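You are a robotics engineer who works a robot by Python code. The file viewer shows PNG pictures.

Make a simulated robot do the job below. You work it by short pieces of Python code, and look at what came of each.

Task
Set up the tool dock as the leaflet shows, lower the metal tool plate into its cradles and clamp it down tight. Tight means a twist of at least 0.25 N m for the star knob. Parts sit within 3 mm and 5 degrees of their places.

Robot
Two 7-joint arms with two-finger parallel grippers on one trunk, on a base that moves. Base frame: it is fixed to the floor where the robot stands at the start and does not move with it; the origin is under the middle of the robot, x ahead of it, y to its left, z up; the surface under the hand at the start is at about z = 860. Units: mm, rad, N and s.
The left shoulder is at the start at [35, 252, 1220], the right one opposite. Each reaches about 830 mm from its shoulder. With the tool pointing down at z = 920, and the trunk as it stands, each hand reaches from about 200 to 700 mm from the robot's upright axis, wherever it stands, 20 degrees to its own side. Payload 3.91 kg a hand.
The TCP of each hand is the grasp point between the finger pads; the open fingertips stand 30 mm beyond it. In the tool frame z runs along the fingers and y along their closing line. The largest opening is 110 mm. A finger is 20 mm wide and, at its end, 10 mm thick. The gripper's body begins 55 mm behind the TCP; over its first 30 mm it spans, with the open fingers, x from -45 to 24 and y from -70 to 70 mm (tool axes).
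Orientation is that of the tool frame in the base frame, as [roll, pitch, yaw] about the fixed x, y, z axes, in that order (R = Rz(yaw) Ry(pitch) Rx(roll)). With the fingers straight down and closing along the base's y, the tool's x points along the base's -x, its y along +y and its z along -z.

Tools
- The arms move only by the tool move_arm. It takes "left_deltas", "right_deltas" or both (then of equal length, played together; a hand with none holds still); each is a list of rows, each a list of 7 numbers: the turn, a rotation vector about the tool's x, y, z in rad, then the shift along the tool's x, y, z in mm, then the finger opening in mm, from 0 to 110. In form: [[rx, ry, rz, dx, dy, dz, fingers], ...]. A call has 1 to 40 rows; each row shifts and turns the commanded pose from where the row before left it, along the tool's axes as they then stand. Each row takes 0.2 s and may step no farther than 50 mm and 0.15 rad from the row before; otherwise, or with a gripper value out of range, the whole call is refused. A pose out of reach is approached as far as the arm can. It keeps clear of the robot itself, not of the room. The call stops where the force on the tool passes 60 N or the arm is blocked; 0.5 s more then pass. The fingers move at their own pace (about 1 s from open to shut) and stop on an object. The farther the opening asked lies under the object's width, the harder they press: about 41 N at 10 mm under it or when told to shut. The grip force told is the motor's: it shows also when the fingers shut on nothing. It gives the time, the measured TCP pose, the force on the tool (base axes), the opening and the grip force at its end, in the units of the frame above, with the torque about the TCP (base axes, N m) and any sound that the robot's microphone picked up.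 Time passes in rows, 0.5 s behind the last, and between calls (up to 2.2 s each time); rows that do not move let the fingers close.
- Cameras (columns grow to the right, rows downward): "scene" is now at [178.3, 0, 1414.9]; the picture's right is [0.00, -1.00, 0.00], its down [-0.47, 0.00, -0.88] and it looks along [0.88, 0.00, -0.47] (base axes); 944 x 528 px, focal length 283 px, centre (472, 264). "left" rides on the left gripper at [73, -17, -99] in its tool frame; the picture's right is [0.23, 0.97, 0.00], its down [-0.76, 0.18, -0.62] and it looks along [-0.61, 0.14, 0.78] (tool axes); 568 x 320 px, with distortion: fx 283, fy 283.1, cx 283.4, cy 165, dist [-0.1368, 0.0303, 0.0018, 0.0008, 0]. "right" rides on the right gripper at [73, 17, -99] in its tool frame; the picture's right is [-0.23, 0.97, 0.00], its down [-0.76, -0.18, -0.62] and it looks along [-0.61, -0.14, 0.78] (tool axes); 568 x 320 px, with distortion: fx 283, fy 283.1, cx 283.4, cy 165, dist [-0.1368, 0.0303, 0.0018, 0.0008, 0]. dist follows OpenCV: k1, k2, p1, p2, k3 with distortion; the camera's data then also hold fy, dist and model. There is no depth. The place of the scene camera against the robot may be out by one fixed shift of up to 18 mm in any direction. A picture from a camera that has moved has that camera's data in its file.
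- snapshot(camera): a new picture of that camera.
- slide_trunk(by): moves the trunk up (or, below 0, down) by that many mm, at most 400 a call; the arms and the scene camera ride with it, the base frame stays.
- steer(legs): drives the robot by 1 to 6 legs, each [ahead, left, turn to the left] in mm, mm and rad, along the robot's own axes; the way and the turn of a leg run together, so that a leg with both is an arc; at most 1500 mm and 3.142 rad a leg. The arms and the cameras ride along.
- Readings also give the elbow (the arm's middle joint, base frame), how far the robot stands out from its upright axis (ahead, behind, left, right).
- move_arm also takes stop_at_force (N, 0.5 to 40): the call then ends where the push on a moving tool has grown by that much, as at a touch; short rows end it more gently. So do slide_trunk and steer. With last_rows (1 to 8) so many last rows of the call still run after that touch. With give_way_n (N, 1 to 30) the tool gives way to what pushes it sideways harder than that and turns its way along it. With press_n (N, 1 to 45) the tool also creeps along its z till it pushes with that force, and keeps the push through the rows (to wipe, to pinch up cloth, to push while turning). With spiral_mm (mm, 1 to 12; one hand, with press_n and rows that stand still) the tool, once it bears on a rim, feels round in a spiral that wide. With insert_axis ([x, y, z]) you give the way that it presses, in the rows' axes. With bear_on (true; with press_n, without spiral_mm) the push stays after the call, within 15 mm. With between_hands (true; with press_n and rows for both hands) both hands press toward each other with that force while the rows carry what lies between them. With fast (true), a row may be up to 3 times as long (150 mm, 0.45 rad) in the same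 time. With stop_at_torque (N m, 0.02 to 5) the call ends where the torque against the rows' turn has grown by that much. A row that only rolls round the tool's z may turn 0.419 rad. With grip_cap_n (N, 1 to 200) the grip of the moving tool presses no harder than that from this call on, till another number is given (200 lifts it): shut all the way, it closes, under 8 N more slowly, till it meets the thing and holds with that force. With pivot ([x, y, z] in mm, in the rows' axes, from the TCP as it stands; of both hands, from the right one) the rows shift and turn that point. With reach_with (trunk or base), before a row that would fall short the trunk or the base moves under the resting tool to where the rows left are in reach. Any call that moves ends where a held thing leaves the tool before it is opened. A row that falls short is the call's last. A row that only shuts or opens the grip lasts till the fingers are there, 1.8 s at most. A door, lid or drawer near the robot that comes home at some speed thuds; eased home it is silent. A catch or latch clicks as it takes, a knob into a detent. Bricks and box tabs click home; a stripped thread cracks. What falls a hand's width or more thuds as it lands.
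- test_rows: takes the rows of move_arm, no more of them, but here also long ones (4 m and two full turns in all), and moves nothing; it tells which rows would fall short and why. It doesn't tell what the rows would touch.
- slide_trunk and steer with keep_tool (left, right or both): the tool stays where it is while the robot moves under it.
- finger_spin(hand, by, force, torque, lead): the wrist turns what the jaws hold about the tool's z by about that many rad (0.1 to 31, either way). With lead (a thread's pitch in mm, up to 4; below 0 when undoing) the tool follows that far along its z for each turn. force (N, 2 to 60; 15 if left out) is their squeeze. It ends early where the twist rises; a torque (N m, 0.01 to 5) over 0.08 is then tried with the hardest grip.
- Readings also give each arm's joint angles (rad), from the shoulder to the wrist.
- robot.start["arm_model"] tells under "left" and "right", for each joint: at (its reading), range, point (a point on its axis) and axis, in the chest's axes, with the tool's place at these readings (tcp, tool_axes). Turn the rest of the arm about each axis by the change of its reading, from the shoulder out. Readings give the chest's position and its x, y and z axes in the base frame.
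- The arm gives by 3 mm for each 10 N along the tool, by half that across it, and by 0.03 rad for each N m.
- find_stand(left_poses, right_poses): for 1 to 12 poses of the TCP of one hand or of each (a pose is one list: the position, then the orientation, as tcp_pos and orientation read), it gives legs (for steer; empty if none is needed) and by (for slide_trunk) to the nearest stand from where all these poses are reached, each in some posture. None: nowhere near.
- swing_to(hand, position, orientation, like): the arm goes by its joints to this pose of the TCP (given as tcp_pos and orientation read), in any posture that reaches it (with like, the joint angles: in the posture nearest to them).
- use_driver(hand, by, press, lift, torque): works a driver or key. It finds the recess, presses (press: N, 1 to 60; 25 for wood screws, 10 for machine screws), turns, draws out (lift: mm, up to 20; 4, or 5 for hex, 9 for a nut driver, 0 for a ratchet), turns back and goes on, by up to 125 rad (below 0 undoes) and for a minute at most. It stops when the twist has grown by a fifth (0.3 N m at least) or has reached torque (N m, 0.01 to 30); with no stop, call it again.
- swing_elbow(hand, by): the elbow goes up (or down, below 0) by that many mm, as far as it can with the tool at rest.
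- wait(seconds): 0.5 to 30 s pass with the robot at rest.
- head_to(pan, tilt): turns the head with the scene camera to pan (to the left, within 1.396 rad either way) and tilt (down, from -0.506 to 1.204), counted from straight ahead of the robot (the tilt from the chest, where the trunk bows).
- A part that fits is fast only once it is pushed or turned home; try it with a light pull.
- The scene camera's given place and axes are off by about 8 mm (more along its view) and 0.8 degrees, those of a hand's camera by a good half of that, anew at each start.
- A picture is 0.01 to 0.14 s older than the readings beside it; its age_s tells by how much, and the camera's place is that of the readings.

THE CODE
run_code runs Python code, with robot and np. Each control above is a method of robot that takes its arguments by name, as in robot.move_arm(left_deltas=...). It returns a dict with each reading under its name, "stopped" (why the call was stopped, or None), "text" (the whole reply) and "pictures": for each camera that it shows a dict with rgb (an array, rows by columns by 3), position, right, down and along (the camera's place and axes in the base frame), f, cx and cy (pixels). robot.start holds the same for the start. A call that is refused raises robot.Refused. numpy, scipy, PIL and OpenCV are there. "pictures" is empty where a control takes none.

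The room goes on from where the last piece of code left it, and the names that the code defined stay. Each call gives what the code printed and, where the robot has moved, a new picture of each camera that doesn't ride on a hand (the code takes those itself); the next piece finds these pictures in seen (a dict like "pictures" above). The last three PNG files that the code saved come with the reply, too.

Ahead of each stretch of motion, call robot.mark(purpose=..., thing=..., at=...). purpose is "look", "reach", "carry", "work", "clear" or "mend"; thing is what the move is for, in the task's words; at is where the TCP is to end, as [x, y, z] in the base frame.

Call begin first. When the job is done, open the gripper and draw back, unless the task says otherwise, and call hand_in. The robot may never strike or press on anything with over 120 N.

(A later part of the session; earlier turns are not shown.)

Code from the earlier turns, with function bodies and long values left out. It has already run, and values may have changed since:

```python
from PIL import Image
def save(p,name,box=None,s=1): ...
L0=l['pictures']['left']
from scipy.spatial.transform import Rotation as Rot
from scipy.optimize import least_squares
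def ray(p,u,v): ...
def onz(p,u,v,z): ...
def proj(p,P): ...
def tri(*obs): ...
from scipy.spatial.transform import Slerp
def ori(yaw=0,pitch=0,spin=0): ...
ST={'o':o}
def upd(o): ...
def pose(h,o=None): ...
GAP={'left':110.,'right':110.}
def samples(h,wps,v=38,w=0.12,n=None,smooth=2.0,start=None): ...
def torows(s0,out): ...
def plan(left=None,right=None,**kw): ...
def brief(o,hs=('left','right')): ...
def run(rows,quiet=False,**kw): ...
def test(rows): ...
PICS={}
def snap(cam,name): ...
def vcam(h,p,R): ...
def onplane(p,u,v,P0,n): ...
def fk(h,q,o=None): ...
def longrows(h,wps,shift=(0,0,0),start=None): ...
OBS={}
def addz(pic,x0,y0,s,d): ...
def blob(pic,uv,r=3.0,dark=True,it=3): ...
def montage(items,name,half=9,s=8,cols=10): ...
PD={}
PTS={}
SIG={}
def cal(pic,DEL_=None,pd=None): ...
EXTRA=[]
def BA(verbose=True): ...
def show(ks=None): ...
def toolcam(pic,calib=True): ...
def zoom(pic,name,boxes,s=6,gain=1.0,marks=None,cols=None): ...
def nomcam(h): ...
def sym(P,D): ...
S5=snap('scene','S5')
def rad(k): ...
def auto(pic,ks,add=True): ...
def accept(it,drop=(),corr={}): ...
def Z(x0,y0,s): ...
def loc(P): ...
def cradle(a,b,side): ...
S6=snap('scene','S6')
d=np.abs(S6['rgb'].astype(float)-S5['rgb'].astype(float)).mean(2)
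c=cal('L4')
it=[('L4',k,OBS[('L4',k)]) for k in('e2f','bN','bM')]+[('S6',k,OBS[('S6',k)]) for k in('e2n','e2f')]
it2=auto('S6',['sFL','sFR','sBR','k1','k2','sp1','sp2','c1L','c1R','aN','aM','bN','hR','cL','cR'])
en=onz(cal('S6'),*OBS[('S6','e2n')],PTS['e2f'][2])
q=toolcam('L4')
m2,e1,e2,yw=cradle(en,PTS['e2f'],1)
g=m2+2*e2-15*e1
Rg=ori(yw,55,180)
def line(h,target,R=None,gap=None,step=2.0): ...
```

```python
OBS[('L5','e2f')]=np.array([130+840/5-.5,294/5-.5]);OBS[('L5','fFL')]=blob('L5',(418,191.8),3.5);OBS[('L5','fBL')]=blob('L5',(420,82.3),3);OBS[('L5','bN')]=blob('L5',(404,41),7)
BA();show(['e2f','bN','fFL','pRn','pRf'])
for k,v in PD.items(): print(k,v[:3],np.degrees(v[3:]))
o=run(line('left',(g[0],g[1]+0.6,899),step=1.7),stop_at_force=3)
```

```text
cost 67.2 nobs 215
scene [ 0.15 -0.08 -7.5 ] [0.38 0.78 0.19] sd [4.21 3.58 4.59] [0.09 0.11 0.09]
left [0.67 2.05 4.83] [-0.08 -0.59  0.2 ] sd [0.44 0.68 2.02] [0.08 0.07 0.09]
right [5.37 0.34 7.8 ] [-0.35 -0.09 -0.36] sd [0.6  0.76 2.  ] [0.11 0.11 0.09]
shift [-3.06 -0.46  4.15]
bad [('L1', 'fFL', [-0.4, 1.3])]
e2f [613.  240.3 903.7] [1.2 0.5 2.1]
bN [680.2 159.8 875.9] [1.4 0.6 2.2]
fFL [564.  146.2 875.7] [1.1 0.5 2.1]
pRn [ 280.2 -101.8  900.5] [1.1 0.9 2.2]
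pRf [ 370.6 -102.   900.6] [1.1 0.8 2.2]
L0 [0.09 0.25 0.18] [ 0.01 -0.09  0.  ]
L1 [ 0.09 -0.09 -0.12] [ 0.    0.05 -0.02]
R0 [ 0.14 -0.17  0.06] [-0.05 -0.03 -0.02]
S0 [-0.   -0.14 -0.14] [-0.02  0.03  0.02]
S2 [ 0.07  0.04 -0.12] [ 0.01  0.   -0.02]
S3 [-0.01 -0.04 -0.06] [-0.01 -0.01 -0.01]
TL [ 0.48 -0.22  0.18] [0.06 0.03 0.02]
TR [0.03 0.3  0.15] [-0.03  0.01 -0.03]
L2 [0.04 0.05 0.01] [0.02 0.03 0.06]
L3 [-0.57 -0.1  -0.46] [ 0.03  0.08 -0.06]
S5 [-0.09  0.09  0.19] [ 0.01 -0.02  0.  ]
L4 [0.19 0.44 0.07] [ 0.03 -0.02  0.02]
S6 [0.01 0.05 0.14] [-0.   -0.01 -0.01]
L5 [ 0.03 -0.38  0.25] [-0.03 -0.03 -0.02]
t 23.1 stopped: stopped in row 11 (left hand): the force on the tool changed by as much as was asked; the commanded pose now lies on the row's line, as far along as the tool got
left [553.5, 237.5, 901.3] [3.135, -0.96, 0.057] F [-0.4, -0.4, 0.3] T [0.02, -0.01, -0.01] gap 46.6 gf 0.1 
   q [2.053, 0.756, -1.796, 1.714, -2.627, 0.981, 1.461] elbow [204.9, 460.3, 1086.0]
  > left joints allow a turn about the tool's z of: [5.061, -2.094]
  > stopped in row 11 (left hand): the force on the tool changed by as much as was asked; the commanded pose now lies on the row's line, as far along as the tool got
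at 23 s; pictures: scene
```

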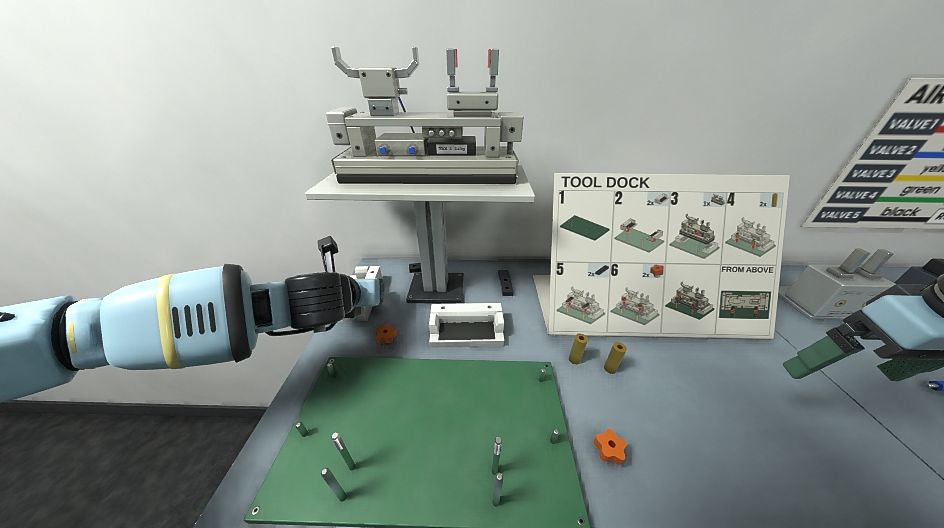

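```python
L6=snap('left','L6')
def campose(pic):
    p=PICS[pic] if isinstance(pic,str) else pic;n=nomcam(p['cam'])
    M=np.array([p['right'],p['down'],p['along']],float).T;U,_,Vt=np.linalg.svd(M);M=U@Vt
    R=M@np.array([n['right'],n['down'],n['along']]);return np.array(p['position'])-R@n['position'],R
for k in ['L0','L1','L2','L3','L4','L4b','L5','L6','R0','R1','R2']:
    a,A=campose(k);b,B=pose(PICS[k]['cam'],PICS[k]['o']);f=fk(PICS[k]['cam'],PICS[k]['o'][PICS[k]['cam']+'_joint angles'],PICS[k]['o'])
    print(k,a,b,'d(tool)',A.T@(b-a),np.degrees(Rot.from_matrix(A.T@B).as_rotvec()),'fk',A.T@(f[0]-a))
zoom('L6','l.png',[(130,0,430,240)],s=5,marks=proj(cal('L6'),[PTS[k] for k in('e2f','bN','fFL','fBL')]))
```

```text
L0 [ 307.52  196.17 1413.99] [ 307.4  196.6 1414.1] d(tool) [ 0.12  0.43 -0.11] [-0.09 -0.06 -0.06] fk [0.26 0.5  0.57]
L1 [ 181.04  196.31 1414.18] [ 181.7  196.7 1413.5] d(tool) [-0.66  0.39  0.68] [-0.2   0.12 -0.04] fk [ 0.56  1.85 -0.3 ]
L2 [ 226.94  196.54 1258.98] [ 227.1  196.5 1260.1] d(tool) [ 0.01 -0.05 -1.13] [-0.11  0.05 -0.12] fk [0.47 0.65 0.03]
L3 [ 373.27  231.92 1027.47] [ 371.   231.1 1026.5] d(tool) [-2.28  0.82 -0.92] [-0.03 -0.01  0.07] fk [-0.64 -0.21 -0.53]
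L4 [608.57 230.35 940.25] [607.1 230.  939.4] d(tool) [-1.55  0.29 -0.73] [ 0.09 -0.11 -0.01] fk [-0.52 -1.03 -0.59]
L4b [608.57 230.35 940.25] [607.1 230.  939.4] d(tool) [-1.55  0.29 -0.73] [ 0.09 -0.11 -0.01] fk [-0.52 -1.03 -0.59]
L5 [554.34 239.66 916.83] [552.6 238.5 916.2] d(tool) [-1.55  1.06 -1.11] [ 0.04 -0.05 -0.08] fk [-0.6   0.74 -1.01]
L6 [554.51 237.07 902.25] [553.5 237.5 901.3] d(tool) [-1.34 -0.49 -0.26] [-0.06  0.02 -0.02] fk [-0.53 -0.98 -0.94]
R0 [ 285.95  -88.14 1368.06] [ 285.   -87.2 1367.4] d(tool) [0.95 0.94 0.66] [ 0.03  0.04 -0.07] fk [ 0.98 -0.22  1.53]
R1 [ 455.13 -462.83  990.5 ] [ 454.8 -463.5  990.6] d(tool) [ 0.3  -0.67 -0.17] [ 0.04  0.03 -0.07] fk [-0.06  0.27  1.22]
R2 [ 327.77 -463.72  990.09] [ 327.8 -463.2  990.4] d(tool) [-0.1   0.52 -0.29] [ 0.01 -0.04 -0.03] fk [ 0.4   1.58 -0.24]
at 23 s; pictures: l.png
```

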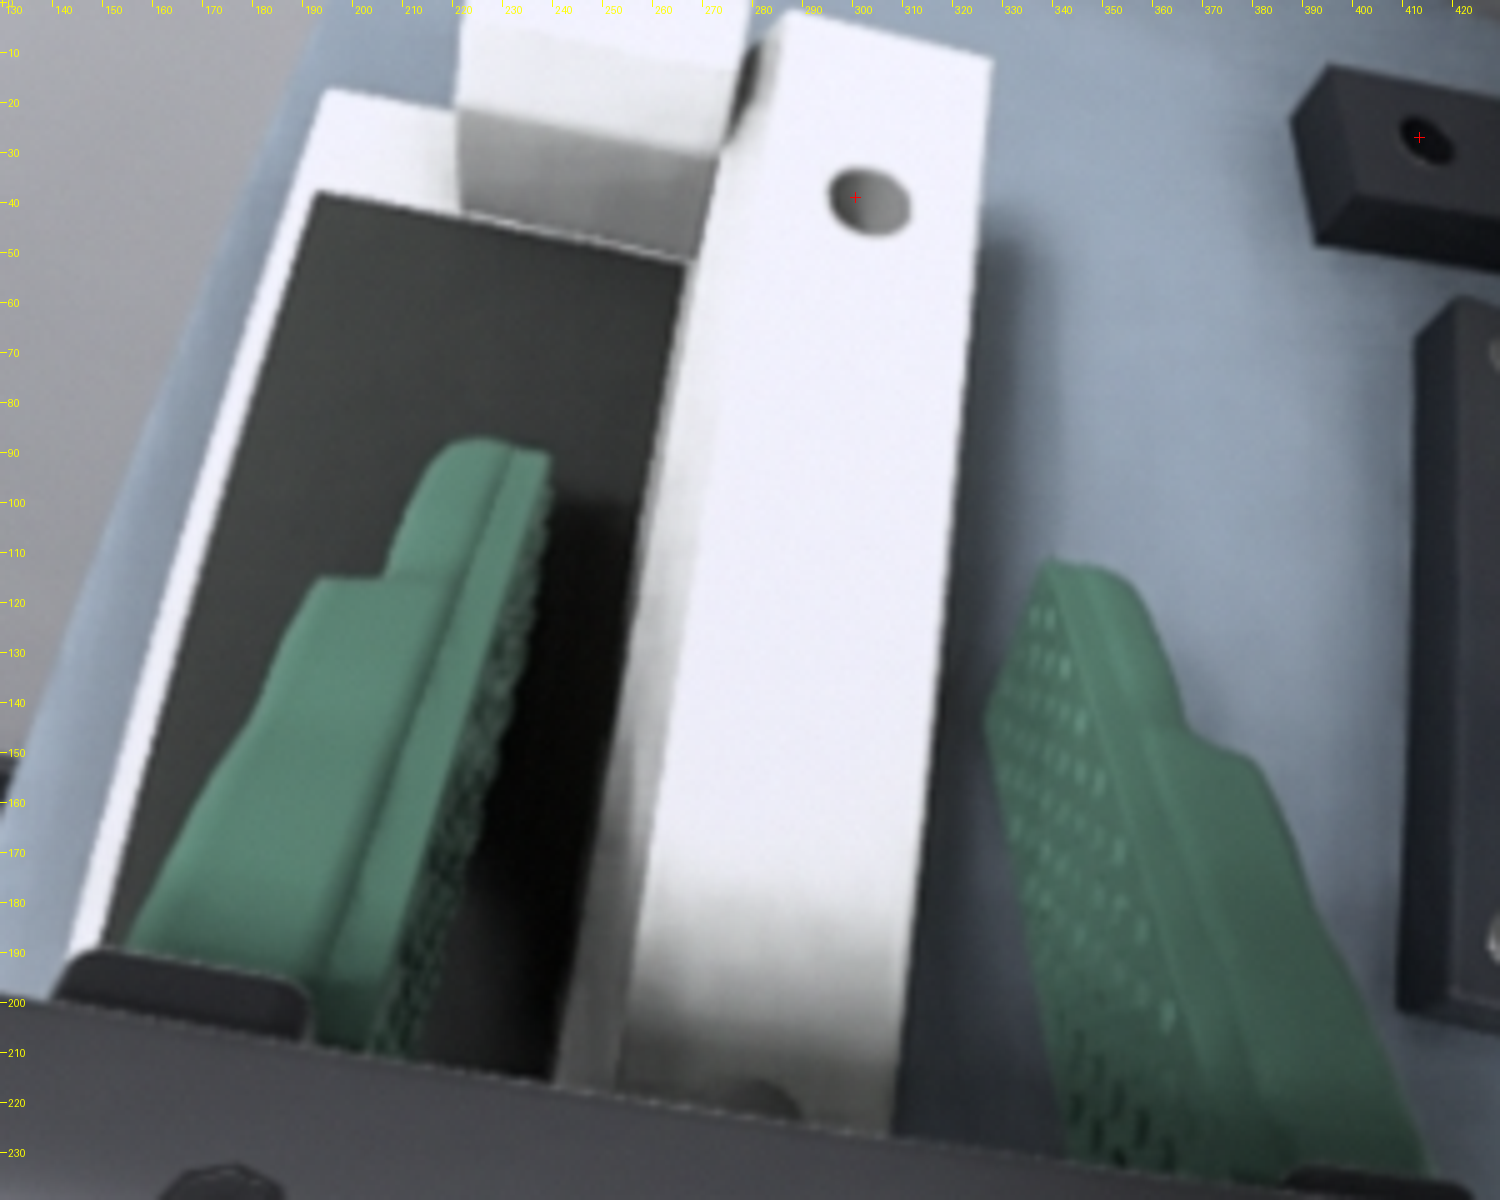

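```python
def nomcam(h):
    s=1 if h=='right' else -1
    r=np.array([-0.228*s,0.9737,0]);a=np.array([-0.6076,-0.1416*s,0.7815]);r/=np.linalg.norm(r);a-=r*(a@r);a/=np.linalg.norm(a)
    return dict(position=np.array([73.1,17.2*s,-99.1]),right=r,along=a,down=np.cross(a,r),f=283.0,fy=283.1,cx=283.4,cy=165.0,dist=L0['dist'],cam=h,rgb=None)
PICS['TL']=nomcam('left');PICS['TR']=nomcam('right')
def fuse(p):
    if p['cam']!='scene' and 'raw' not in p and 'o' in p:
        p['raw']=np.array(p['position']);a,A=campose(p);b,B=pose(p['cam'],p['o']);p['position']=p['raw']+0.55*(b-a)
for p in PICS.values(): fuse(p)
_snap=snap
def snap(cam,name):
    p=_snap(cam,name);fuse(p);return p
OBS[('L6','e2f')]=np.array([130+870/5-.5,201.5/5-.5]);OBS[('L6','bN')]=blob('L6',(415,27.6),7)
EXTRA[-1:]=EXTRA[-1:]+[lambda P,D:[(P['e2f'][2]-900.3)/0.7]]
EXTRA[2]=lambda P,D:[(P['gPn'][2]-30)/5,(P['gPn'][0]-10)/1]
BA();show(['e2f','pRn','pRf','pLn','pLf','sBL','gPn','gPo'])
p,R=pose('left')
rows=line('left',(p[0],238.6,p[2]+1.0),step=5)['left_deltas']+[[0,0,0,0,0,0,0]]
o=run({'left_deltas':rows})
L7=snap('left','L7')
robot.mark(purpose='carry',thing='cradle',at=[311,-99,912])
```

```text
cost 66.4 nobs 217
scene [ 0.24  0.38 -6.71] [0.33 0.78 0.16] sd [4.21 3.58 4.55] [0.09 0.11 0.09]
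left [0.4  2.28 7.81] [ 0.04 -0.59  0.18] sd [0.43 0.7  0.96] [0.09 0.07 0.09]
right [ 5.25  1.1  10.71] [-0.28 -0.11 -0.39] sd [0.59 0.9  1.1 ] [0.12 0.11 0.1 ]
shift [-2.62 -0.6   2.5 ]
bad [('L1', 'fFL', [-0.4, 1.4])]
e2f [613.2 239.6 900.7] [0.7 0.5 0.7]
pRn [ 280.8 -102.2  897.6] [0.9 0.9 1.1]
pRf [ 371.1 -102.3  897.7] [0.8 0.8 1. ]
pLn [281.  231.9 897.7] [0.8 0.7 1.1]
pLf [370.9 231.7 897.6] [0.7 0.5 1.1]
sBL [396.7 245.5 873.6] [0.6 0.4 1. ]
gPn [ 9.6 55.8 28.1] [0.3 0.7 1.4]
gPo [ 23.6  45.8 -66.2] [0.5 0.7 1. ]
t 23.9 stopped: None
left [552.9, 238.4, 902.2] [3.135, -0.96, 0.059] F [-0.2, -0.1, -1.0] T [-0.03, -0.02, 0.02] gap 26.1 gf 40.6 
   q [2.053, 0.761, -1.794, 1.716, -2.625, 0.981, 1.456] elbow [203.3, 460.0, 1088.5]
  > left joints allow a turn about the tool's z of: [5.061, -2.269]
at 24 s; pictures: scene
```

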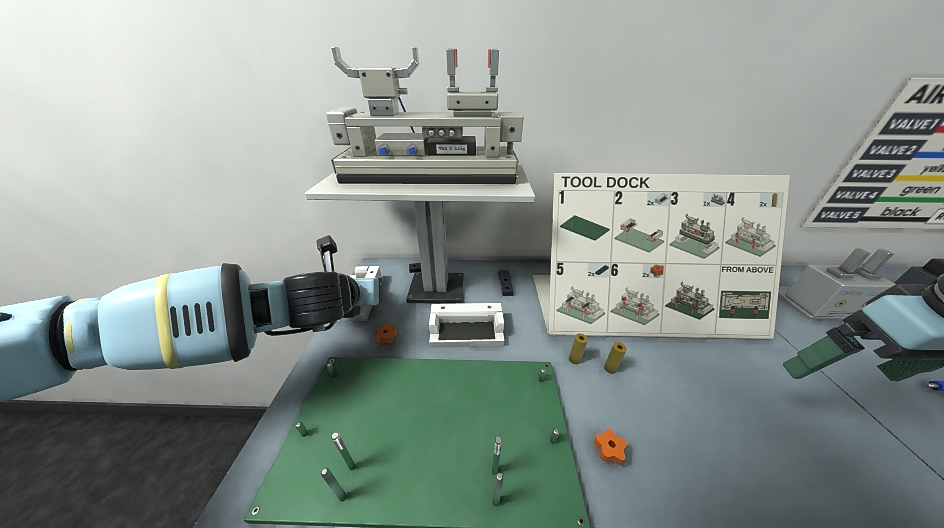

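```python
import inspect
Rp=ori(0,55,180)
wl=[((545,238,930),Rg),((450,215,968),Rg),((385,70,975),Rp),((322,-62,960),Rp)]
rows=plan(left=wl,v=32);t=test(rows)
if 'every row' in t['text']:
    o=run(rows);L8=snap('left','L8');S7=snap('scene','S7')
    zoom('L8','l.png',[('L7',170,0,450,240),('L8',170,0,450,240)],s=3,marks={'L7':[],'L8':proj(cal('L8'),[PTS[k] for k in('pRf','pRn','sBR','sp1','sp2')])})
    zoom('L8','b.png',[(0,0,568,320)],s=3,marks=proj(cal('L8'),[PTS[k] for k in('pRf','pRn','sBR','sp1','sp2','k2')]))
```

```text
16 rows: every row is in reach
t 27.6 stopped: None
left [322.2, -62.0, 960.0] [3.136, -0.956, 0.005] F [0.8, 0.3, -3.4] T [-0.07, 0.05, -0.04] gap 26.1 gf 41.0 
   q [2.307, -0.026, -1.833, 2.042, -2.327, 1.719, 2.114] elbow [268.1, 214.3, 1167.0]
  > left joints allow a turn about the tool's z of: [1.745, -1.222]
at 28 s; pictures: scene, l.png, b.png
```

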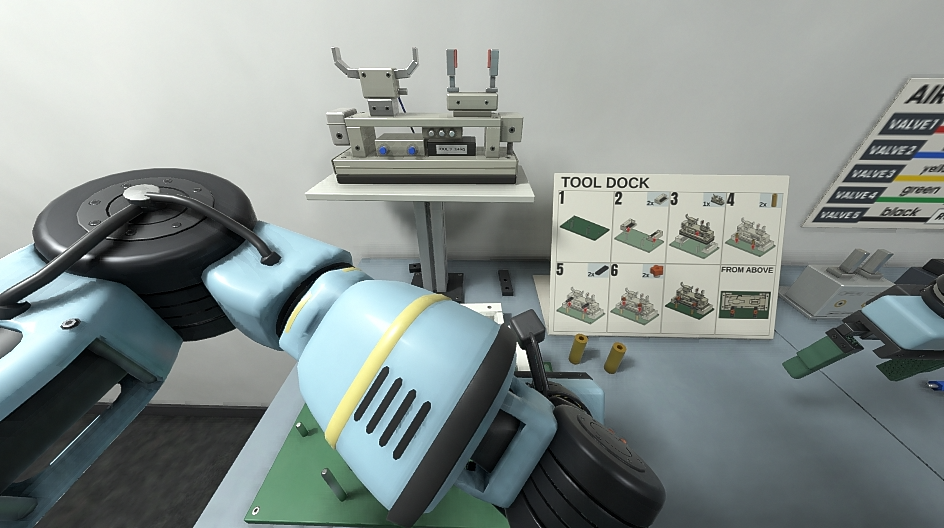

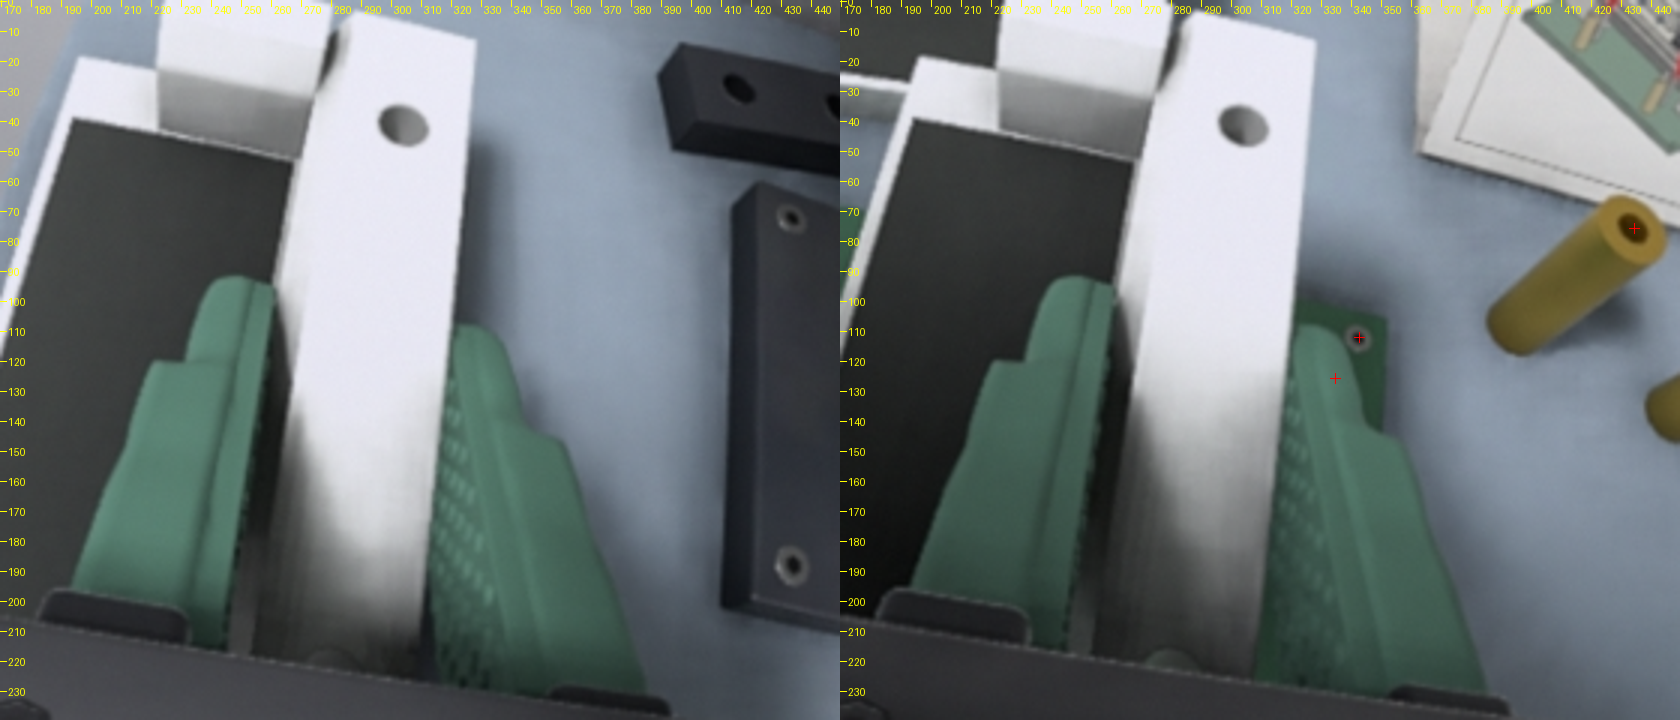

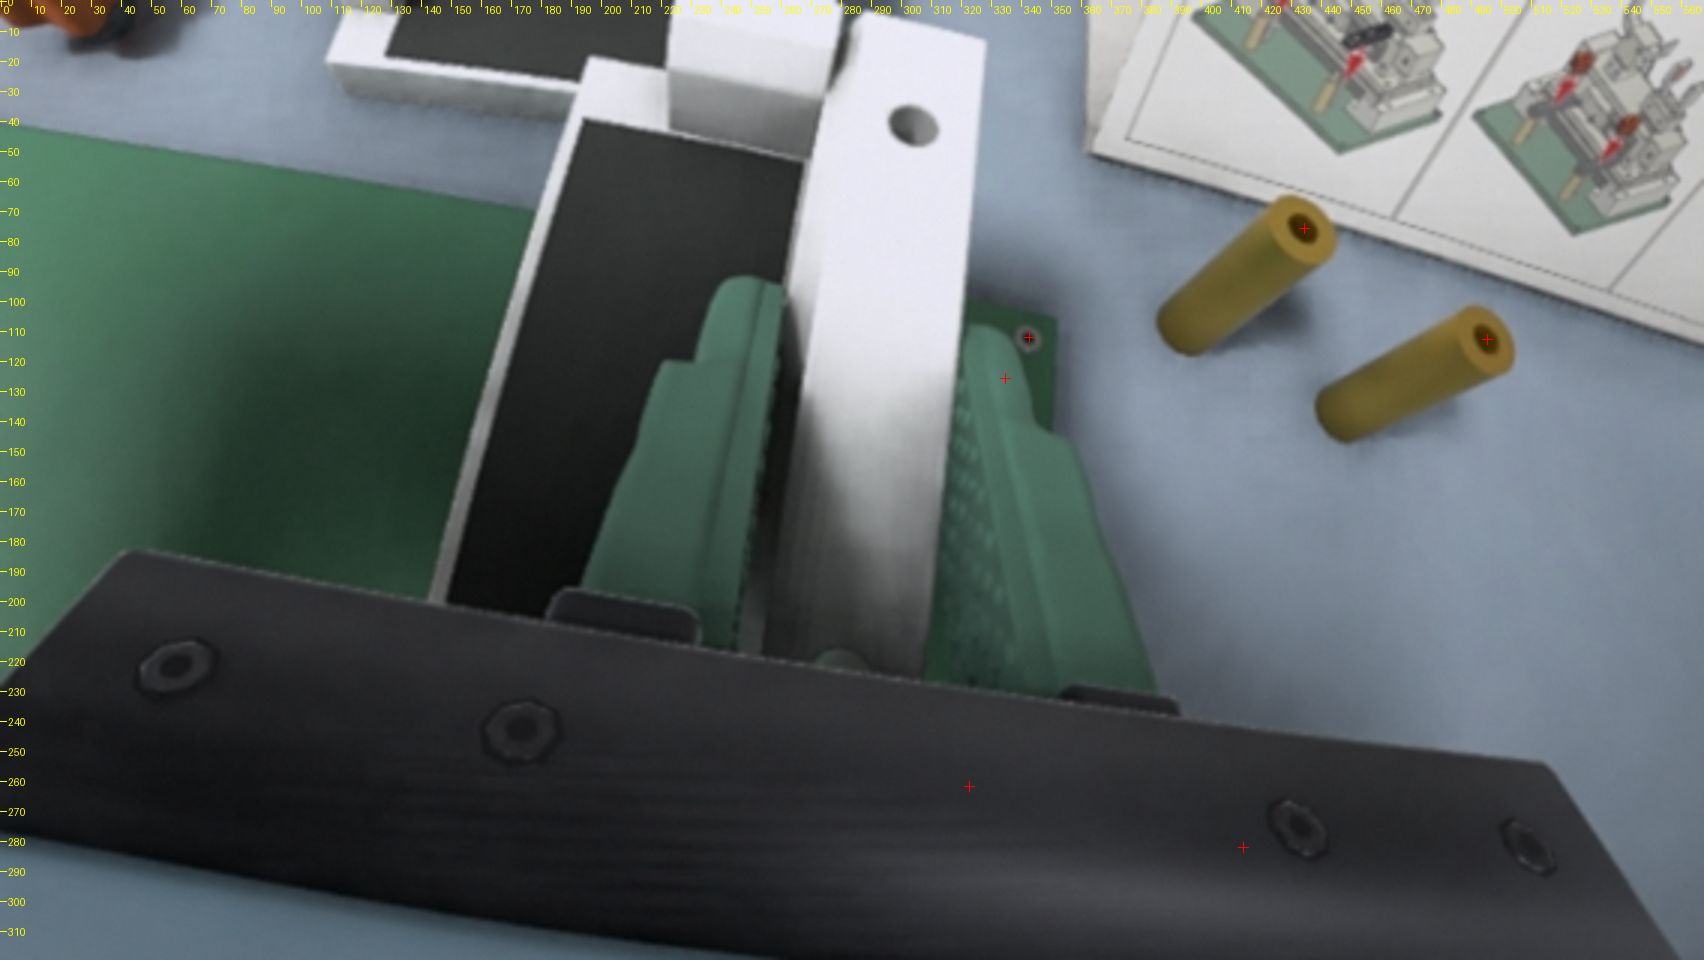

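```python
import re
src=inspect.getsource(BA) if False else None
EXTRA.append(lambda P,D:[])
it=auto('L8',['sBR','sp1','sp2'])+auto('L7',['bN','fFL','fBL'])
BA(False);print(PD['L7'],PD['L8']);show(['pRf','pRn','sBR','e2f'])
def edge(pic,p0,p1,half=4,n=25):
    from scipy.ndimage import map_coordinates
    g=np.asarray(PICS[pic]['rgb'],float).mean(2);p0=np.array(p0,float);p1=np.array(p1,float);d=(p1-p0)/np.linalg.norm(p1-p0);nn=np.array([-d[1],d[0]]);out=[]
    for t in np.linspace(0,1,n):
        s=np.arange(-half,half+.01,.25);c=p0+(p1-p0)*t
        pr=np.mean([map_coordinates(g,[(c+d*j)[1]+s*nn[1],(c+d*j)[0]+s*nn[0]],order=1) for j in(-1,0,1)],0)
        gr=np.abs(np.gradient(pr));w=np.clip(gr-0.4*gr.max(),0,None);out.append(c+nn*(w@s)/w.sum())
    return np.array(out)
def fitline(P):
    P=np.array(P)[:,:2];c=P.mean(0);d=np.linalg.svd(P-c)[2][0];d=d if d[np.argmax(np.abs(d))]>0 else -d
    return c,np.degrees(np.arctan2(d[1],d[0])),np.std((P-c)@[-d[1],d[0]])
def holefit(pic,uv,r,z):
    P=[]
    for a in np.linspace(0,2*np.pi,24,endpoint=False):
        d=np.array([np.cos(a),np.sin(a)]);t=np.array([-d[1],d[0]]);c=np.array(uv)+d*r
        P.append(edge(pic,c-t*.3,c+t*.3,half=max(2.5,r*.45),n=1)[0])
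    W=np.array([onz(cal(pic),*p,z)[:2] for p in P])
    s=least_squares(lambda x:np.linalg.norm(W-x[:2],axis=1)-x[2],[*W.mean(0),4],loss='soft_l1',f_scale=.15)
    return np.array([*s.x[:2],z]),s.x[2]
def camT(pic):
    c=cal(pic);return c['position'],np.array([c['right'],c['down'],c['along']]).T
def carry(P,a,b):
    pa,Ra=camT(a);pb,Rb=camT(b);return (np.atleast_2d(P)-pa)@Ra@Rb.T+pb
zt_=PTS['e2f'][2]
H7,r7=holefit('L7',(304,41.3),7.7,zt_);print('hole',H7,r7)
E=np.vstack([edge('L7',(327.3,17),(320.5,98)),edge('L7',(317.5,130),(311.5,195))]);W7=np.array([onz(cal('L7'),*p,zt_) for p in E]);print(fitline(W7),fitline(W7[:25]))
E2=edge('L7',(193,44),(152,190));W72=np.array([onz(cal('L7'),*p,zt_-23.5) for p in E2]);print(fitline(W72))
H8=carry(H7,'L7','L8')[0];print('held hole',H8,holefit('L8',(304,41.3),7.7,H8[2]),fitline(carry(W7,'L7','L8')))
pa,Ra=camT('L7');pb,Rb=camT('L8');print('up',Rb@Ra.T@[0,0,1])
print('pin',PTS['pRf'],PTS['pRf']-H8)
```

```text
[ 0.    0.3   0.05  0.   -0.    0.  ] [ 0.04 -0.15  0.08 -0.   -0.   -0.  ]
pRf [ 371.  -102.2  897.6] [0.8 0.7 1. ]
pRn [ 280.7 -102.1  897.6] [0.8 0.8 1.1]
sBR [ 396.8 -116.1  873.6] [0.7 0.6 0.9]
e2f [613.2 239.5 900.7] [0.7 0.4 0.7]
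hole [612.78 240.11 900.7 ] 4.163061031018169
(array([579.9 , 227.38]), np.float64(2.940089649548553), np.float64(0.08080711755076712)) (array([607.25, 228.77]), np.float64(3.2379308143361656), np.float64(0.0567601634830526))
(array([568.41, 296.14]), np.float64(3.0773875819410956), np.float64(0.02434192937357348))
held hole [382.57 -63.96 958.57] (array([382.51, -63.98, 958.57]), np.float64(4.1292069762895816)) (array([349.06, -74.91]), np.float64(-0.12945707688157923), np.float64(0.08080695945260379))
up [ 0. -0.  1.]
pin [ 370.98 -102.24  897.63] [-11.59 -38.28 -60.94]
at 28 s; pictures: none, as the robot has not moved
```

```python
p,R=pose('left');d=PTS['pRf']-H8
o=run(plan(left=[(p+[d[0]*.9,d[1]*.9,-7],R),(p+[d[0],d[1],-15],R)],v=16))
L9=snap('left','L9')
p,R=pose('left')
o=run(line('left',p+[0,0,-36],step=2.0),stop_at_force=6)
L10=snap('left','L10');zoom('L10','b.png',[(0,0,568,320)],s=3,marks=proj(cal('L10'),[PTS[k] for k in('pRf','pRn','sBR','sp1','sp2','k2')]))
```

```text
t 28.8 stopped: None
left [311.6, -98.9, 943.8] [3.137, -0.959, 0.003] F [-0.3, -0.2, -2.6] T [-0.07, 0.07, -0.04] gap 26.1 gf 41.0 
   q [2.262, -0.15, -1.834, 1.936, -2.334, 1.74, 2.126] elbow [262.3, 171.7, 1151.0]
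  > left joints allow a turn about the tool's z of: [0.524, -1.222]
t 32.8 stopped: stopped in row 18 (left hand): the force on the tool changed by as much as was asked; the commanded pose now lies on the row's line, as far along as the tool got
left [309.5, -97.9, 913.9] [3.139, -0.962, 0.001] F [0.0, -3.9, -3.8] T [-0.15, 0.1, 0.01] gap 26.1 gf 41.0 
   q [2.238, -0.173, -1.899, 1.923, -2.37, 1.721, 2.173] elbow [265.1, 165.7, 1137.2]
  > left joints allow a turn about the tool's z of: [0.349, -1.222]
  > stopped in row 18 (left hand): the force on the tool changed by as much as was asked; the commanded pose now lies on the row's line, as far along as the tool got
at 33 s; pictures: scene, b.png
```

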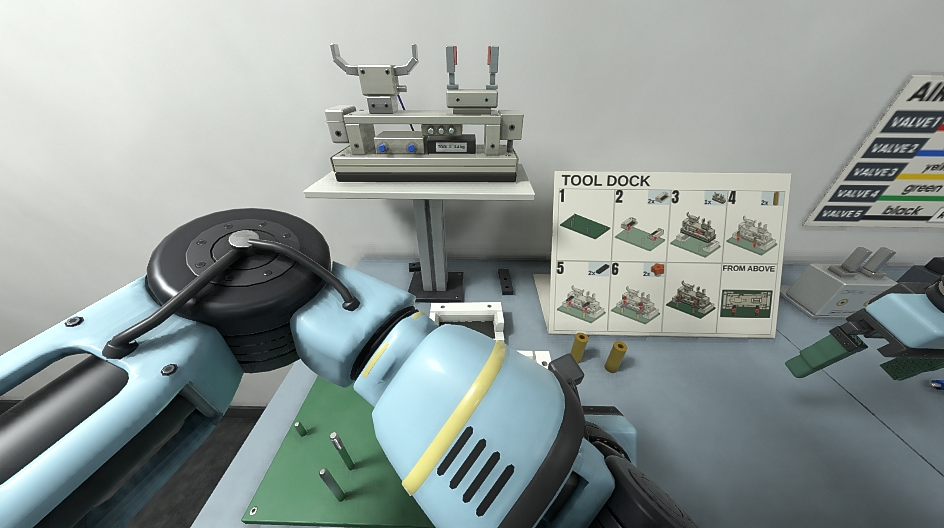

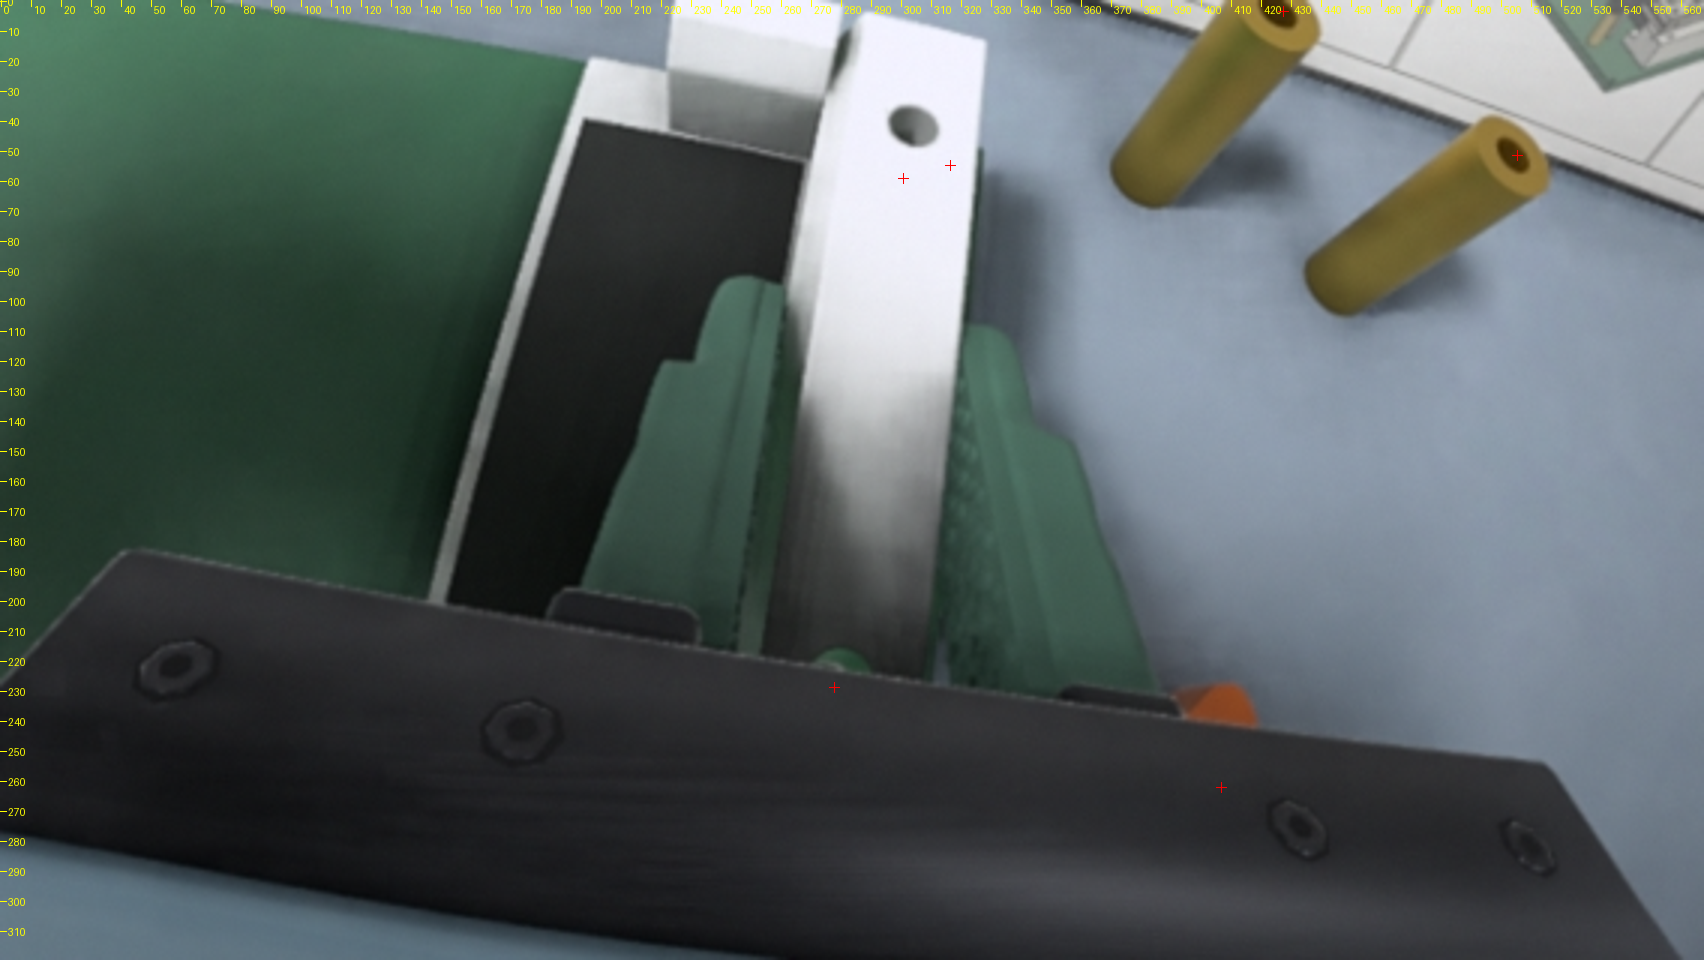

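```python
m1,e1,e2,yw1=cradle(PTS['c1L'],PTS['c1R'],-1)
g1=m1+2*e2-15*e1;print(g1,yw1)
Rg1=ori(yw1,55,180)
robot.mark(purpose='clear',thing='cradle',at=[310,-98,960])
o=run({'left_deltas':[[0,0,0,0,0,0,48]]},quiet=True)
p,R=pose('left')
wl=[(p+[0,0,45],R,48),((385,5,975),ori(-35,55,180),48),((465,42,945),ori(-78,55,180),48),((g1[0],g1[1],934),Rg1,48)]
seq=wl+[((g1[0],g1[1],902),Rg1),((g1[0]-3,g1[1],935),Rg1),((450,70,965),ori(-70,55,180)),((335,205,960),ori(0,55,180)),((311,230,914),ori(0,55,180))]
print(robot.test_rows(left_deltas=longrows('left',seq))['text'])
rows=plan(left=wl,v=32);t=test(rows)
```

```text
[501.75  36.99 900.78] -87.03657470449158
left hand would fall short: row 8, 9 (row 8: joint 4 at its end (1 is at the shoulder); short by 20.0 mm and 0.122 rad; the last pose is in reach with the trunk moved by 50.0 mm; with reach_with the robot looks for a place from which the rows are in reach)
17 rows: every row is in reach
at 33 s; pictures: scene
```

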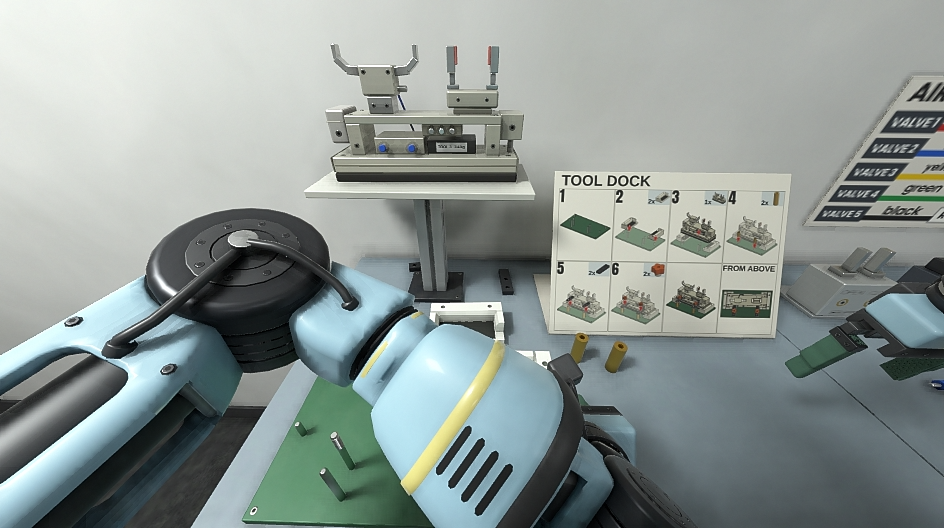

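```python
def chest_at(tr,base=(0,0)):
    # tr: trunk height against the start; base: shift against the present stand
    x=np.interp(tr,[-220,-110,0,40],[-50,-75.5,-113.5,-130]);z=1227.9+tr*1.04;a=np.interp(tr,[-220,-110,0,40],[0.69,0.515,0.28,0.18])
    bx,by,_=ST['o']['robot x, y, heading']
    return np.array([x+128.8+bx+base[0],by+base[1],z]),Rot.from_euler('y',a).as_matrix()
def emu(seq,tr,base=(0,0)):
    c1,C1=chest_at(tr,base);c0=np.array(ST['o']['chest position']);C0=np.array(ST['o']['chest axes']).T;U,_,Vt=np.linalg.svd(C0);C0=U@Vt
    return [(C0@C1.T@(np.array(w[0],float)-c1)+c0,C0@C1.T@w[1]) for w in seq]
for tr in(-75,-60,-45,-30):
    s2=[(p+[0,0,tr+110],R)]+seq[1:]
    print(tr,robot.test_rows(left_deltas=longrows('left',emu(s2,tr)))['text'])
```

```text
-75 left hand would fall short: row 9 (row 9: joint 4, 5 at its end (1 is at the shoulder); short by 29.0 mm and 0.0 rad; another posture of the arm reaches the last pose; with reach_with the robot looks for a place from which the rows are in reach)
-60 left hand would fall short: row 9 (row 9: joint 3, 5 at its end (1 is at the shoulder); short by 39.0 mm and 0.0 rad; another posture of the arm reaches the last pose; with reach_with the robot looks for a place from which the rows are in reach)
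-45 left hand would fall short: row 9 (row 9: joint 3, 5 at its end (1 is at the shoulder); short by 50.0 mm and 0.0 rad; another posture of the arm reaches the last pose; with reach_with the robot looks for a place from which the rows are in reach)
-30 left hand would fall short: row 8, 9 (row 8: joint 5 at its end (1 is at the shoulder); short by 36.0 mm and 0.244 rad; another posture of the arm reaches the last pose; with reach_with the robot looks for a place from which the rows are in reach)
at 33 s; pictures: scene
```

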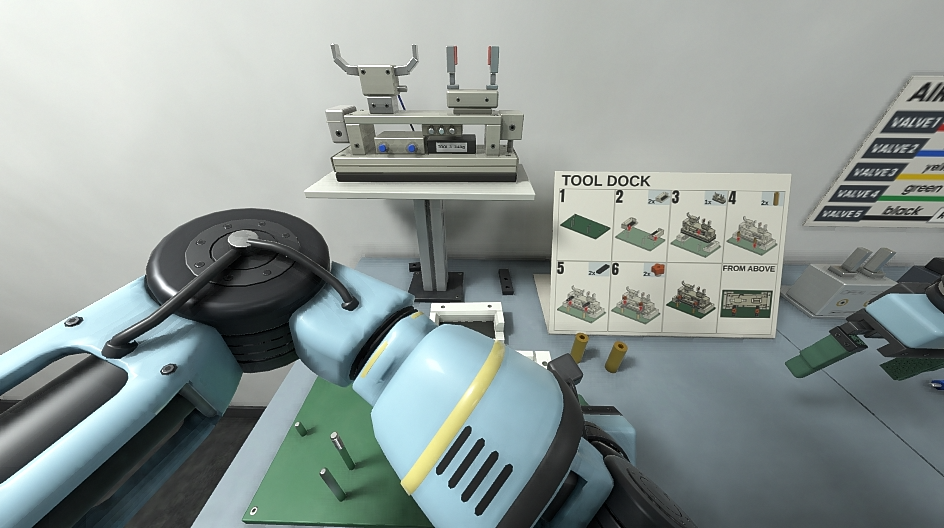

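```python
def shifted(seq,b): return [(np.array(w[0],float)-[b[0],b[1],0],w[1]) for w in seq]
for b in[(-30,0),(-45,0),(-60,0),(-45,45),(-45,88),(-20,88),(-70,88)]:
    print(b,'before pick:',robot.test_rows(left_deltas=longrows('left',[seq[0]]+shifted(seq[1:],b)))['text'][:130])
    print(b,'after pick :',robot.test_rows(left_deltas=longrows('left',seq[:7]+shifted(seq[7:],b)))['text'][:130])
```

```text
(-30, 0) before pick: every row is in reach
(-30, 0) after pick : every row is in reach
(-45, 0) before pick: every row is in reach
(-45, 0) after pick : every row is in reach
(-60, 0) before pick: every row is in reach
(-60, 0) after pick : every row is in reach
(-45, 45) before pick: every row is in reach
(-45, 45) after pick : every row is in reach
(-45, 88) before pick: every row is in reach
(-45, 88) after pick : every row is in reach
(-20, 88) before pick: every row is in reach
(-20, 88) after pick : every row is in reach
(-70, 88) before pick: left hand would fall short: row 5 (row 5: joint 3 at its end (1 is at the shoulder); short by 11.0 mm and 0.0 rad; another posture
(-70, 88) after pick : every row is in reach
at 33 s; pictures: scene
```

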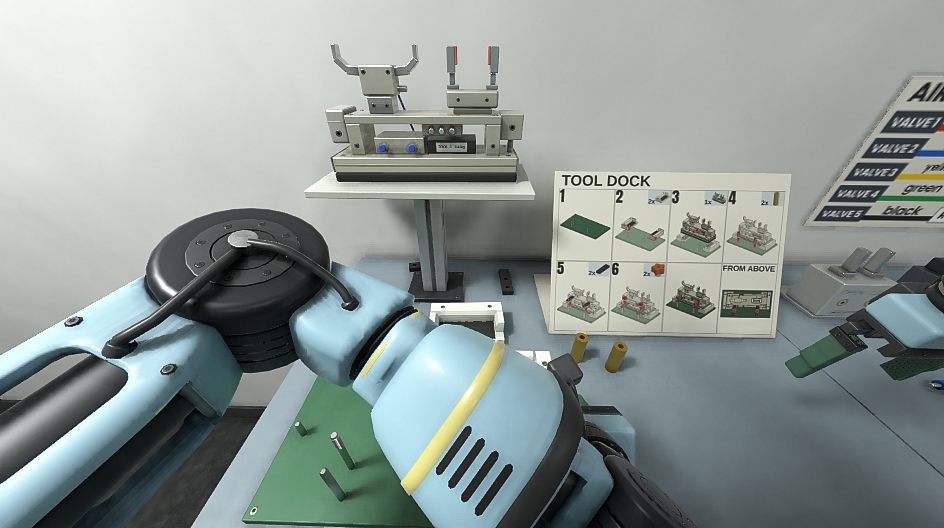

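```python
robot.mark(purpose='reach',thing='cradle',at=[g1[0],g1[1],902])
o=run(plan(left=wl,v=32))
L11=snap('left','L11');S8=snap('scene','S8')
zoom('L11','b.png',[(0,0,568,320)],s=3,marks=proj(cal('L11'),[PTS[k] for k in('c1L','c1R','fFR','fFL','aN','aM','sBR','sp1','sp2')]))
```

```text
t 37.2 stopped: None
left [501.9, 35.8, 932.8] [3.135, -0.96, -1.52] F [-0.8, 0.4, 0.0] T [0.0, -0.01, 0.02] gap 47.9 gf 0.0 
   q [2.48, 0.215, -2.581, 1.222, -2.632, -0.806, 1.279] elbow [258.1, 306.6, 1198.4]
  > left joints allow a turn about the tool's z of: [4.363, -1.571]
at 37 s; pictures: scene, b.png
```

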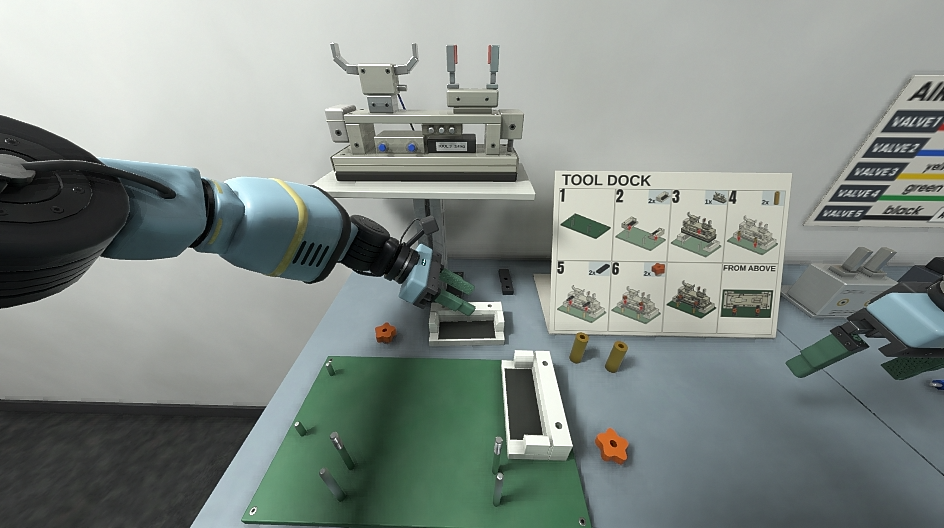

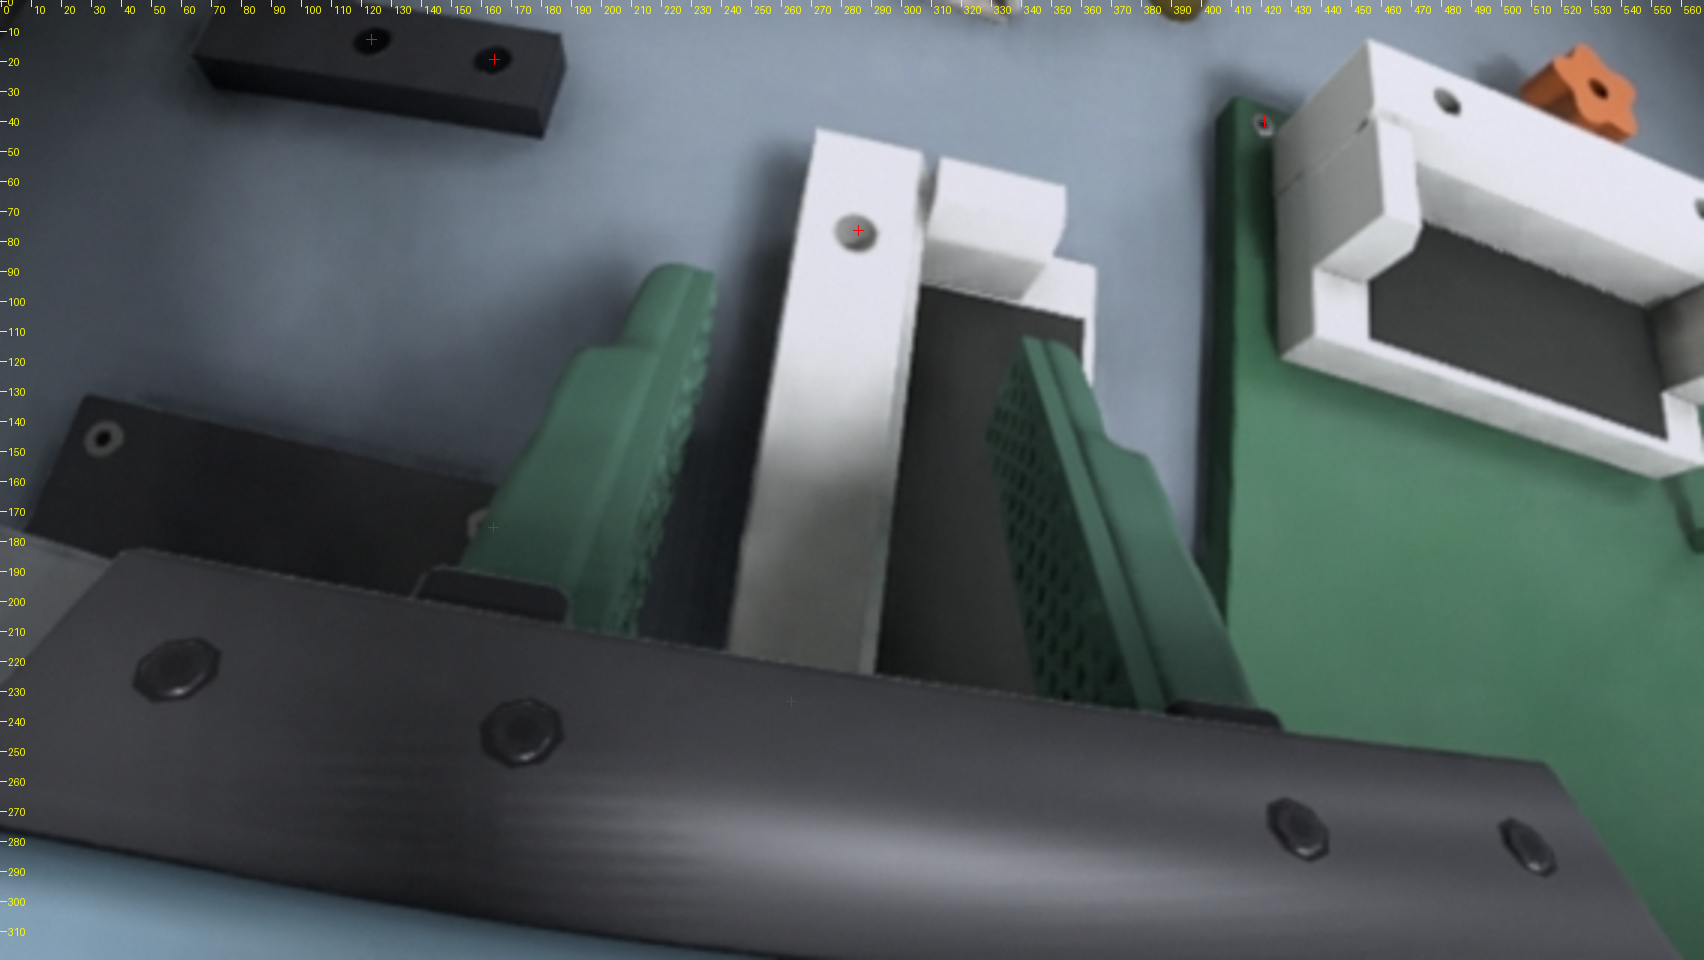

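```python
OBS[('L11','c1R')]=np.array([856/3-.5,233/3-.5]);OBS[('L11','fBR')]=blob('L11',(34,146),3.5)
it=auto('L11',['aN','aM','sBR','k2'])+auto('S8',['sFL','sFR','k1','k2','sp1','sp2','c1R','aN','aM','hR','cL','cR'])
BA(False)
o=run(plan(left=[((g1[0],g1[1],903.2),Rg1,44)],v=14),stop_at_force=6,quiet=True);brief(o,['left'])
if not o['stopped']:
    o=run({'left_deltas':[[0,0,0,0,0,0,0]]})
L12=snap('left','L12')
zoom('L12','b.png',[(0,0,568,320)],s=3,marks=proj(cal('L12'),[PTS[k] for k in('c1L','c1R','fFR','fFL','fBR','aN','aM','sBR','sp1','sp2')]))
```

```text
t 39.1 stopped: None
left [501.9, 38.8, 905.3] [-3.133, -0.959, -1.521] F [0.1, -0.7, 1.0] T [-0.03, -0.01, -0.01] gap 44.9 gf 0.0 
   q [2.426, 0.223, -2.573, 1.22, -2.621, -0.768, 1.227] elbow [260.3, 310.3, 1182.9]
  > left joints allow a turn about the tool's z of: [4.363, -1.745]
t 39.9 stopped: None
left [502.0, 38.9, 905.4] [-3.136, -0.961, -1.519] F [-0.9, 0.1, -0.1] T [-0.01, 0.08, -0.06] gap 25.5 gf 41.3 
   q [2.426, 0.223, -2.573, 1.218, -2.623, -0.771, 1.229] elbow [260.3, 310.3, 1182.9]
  > left joints allow a turn about the tool's z of: [4.363, -1.745]
at 40 s; pictures: scene, b.png
```

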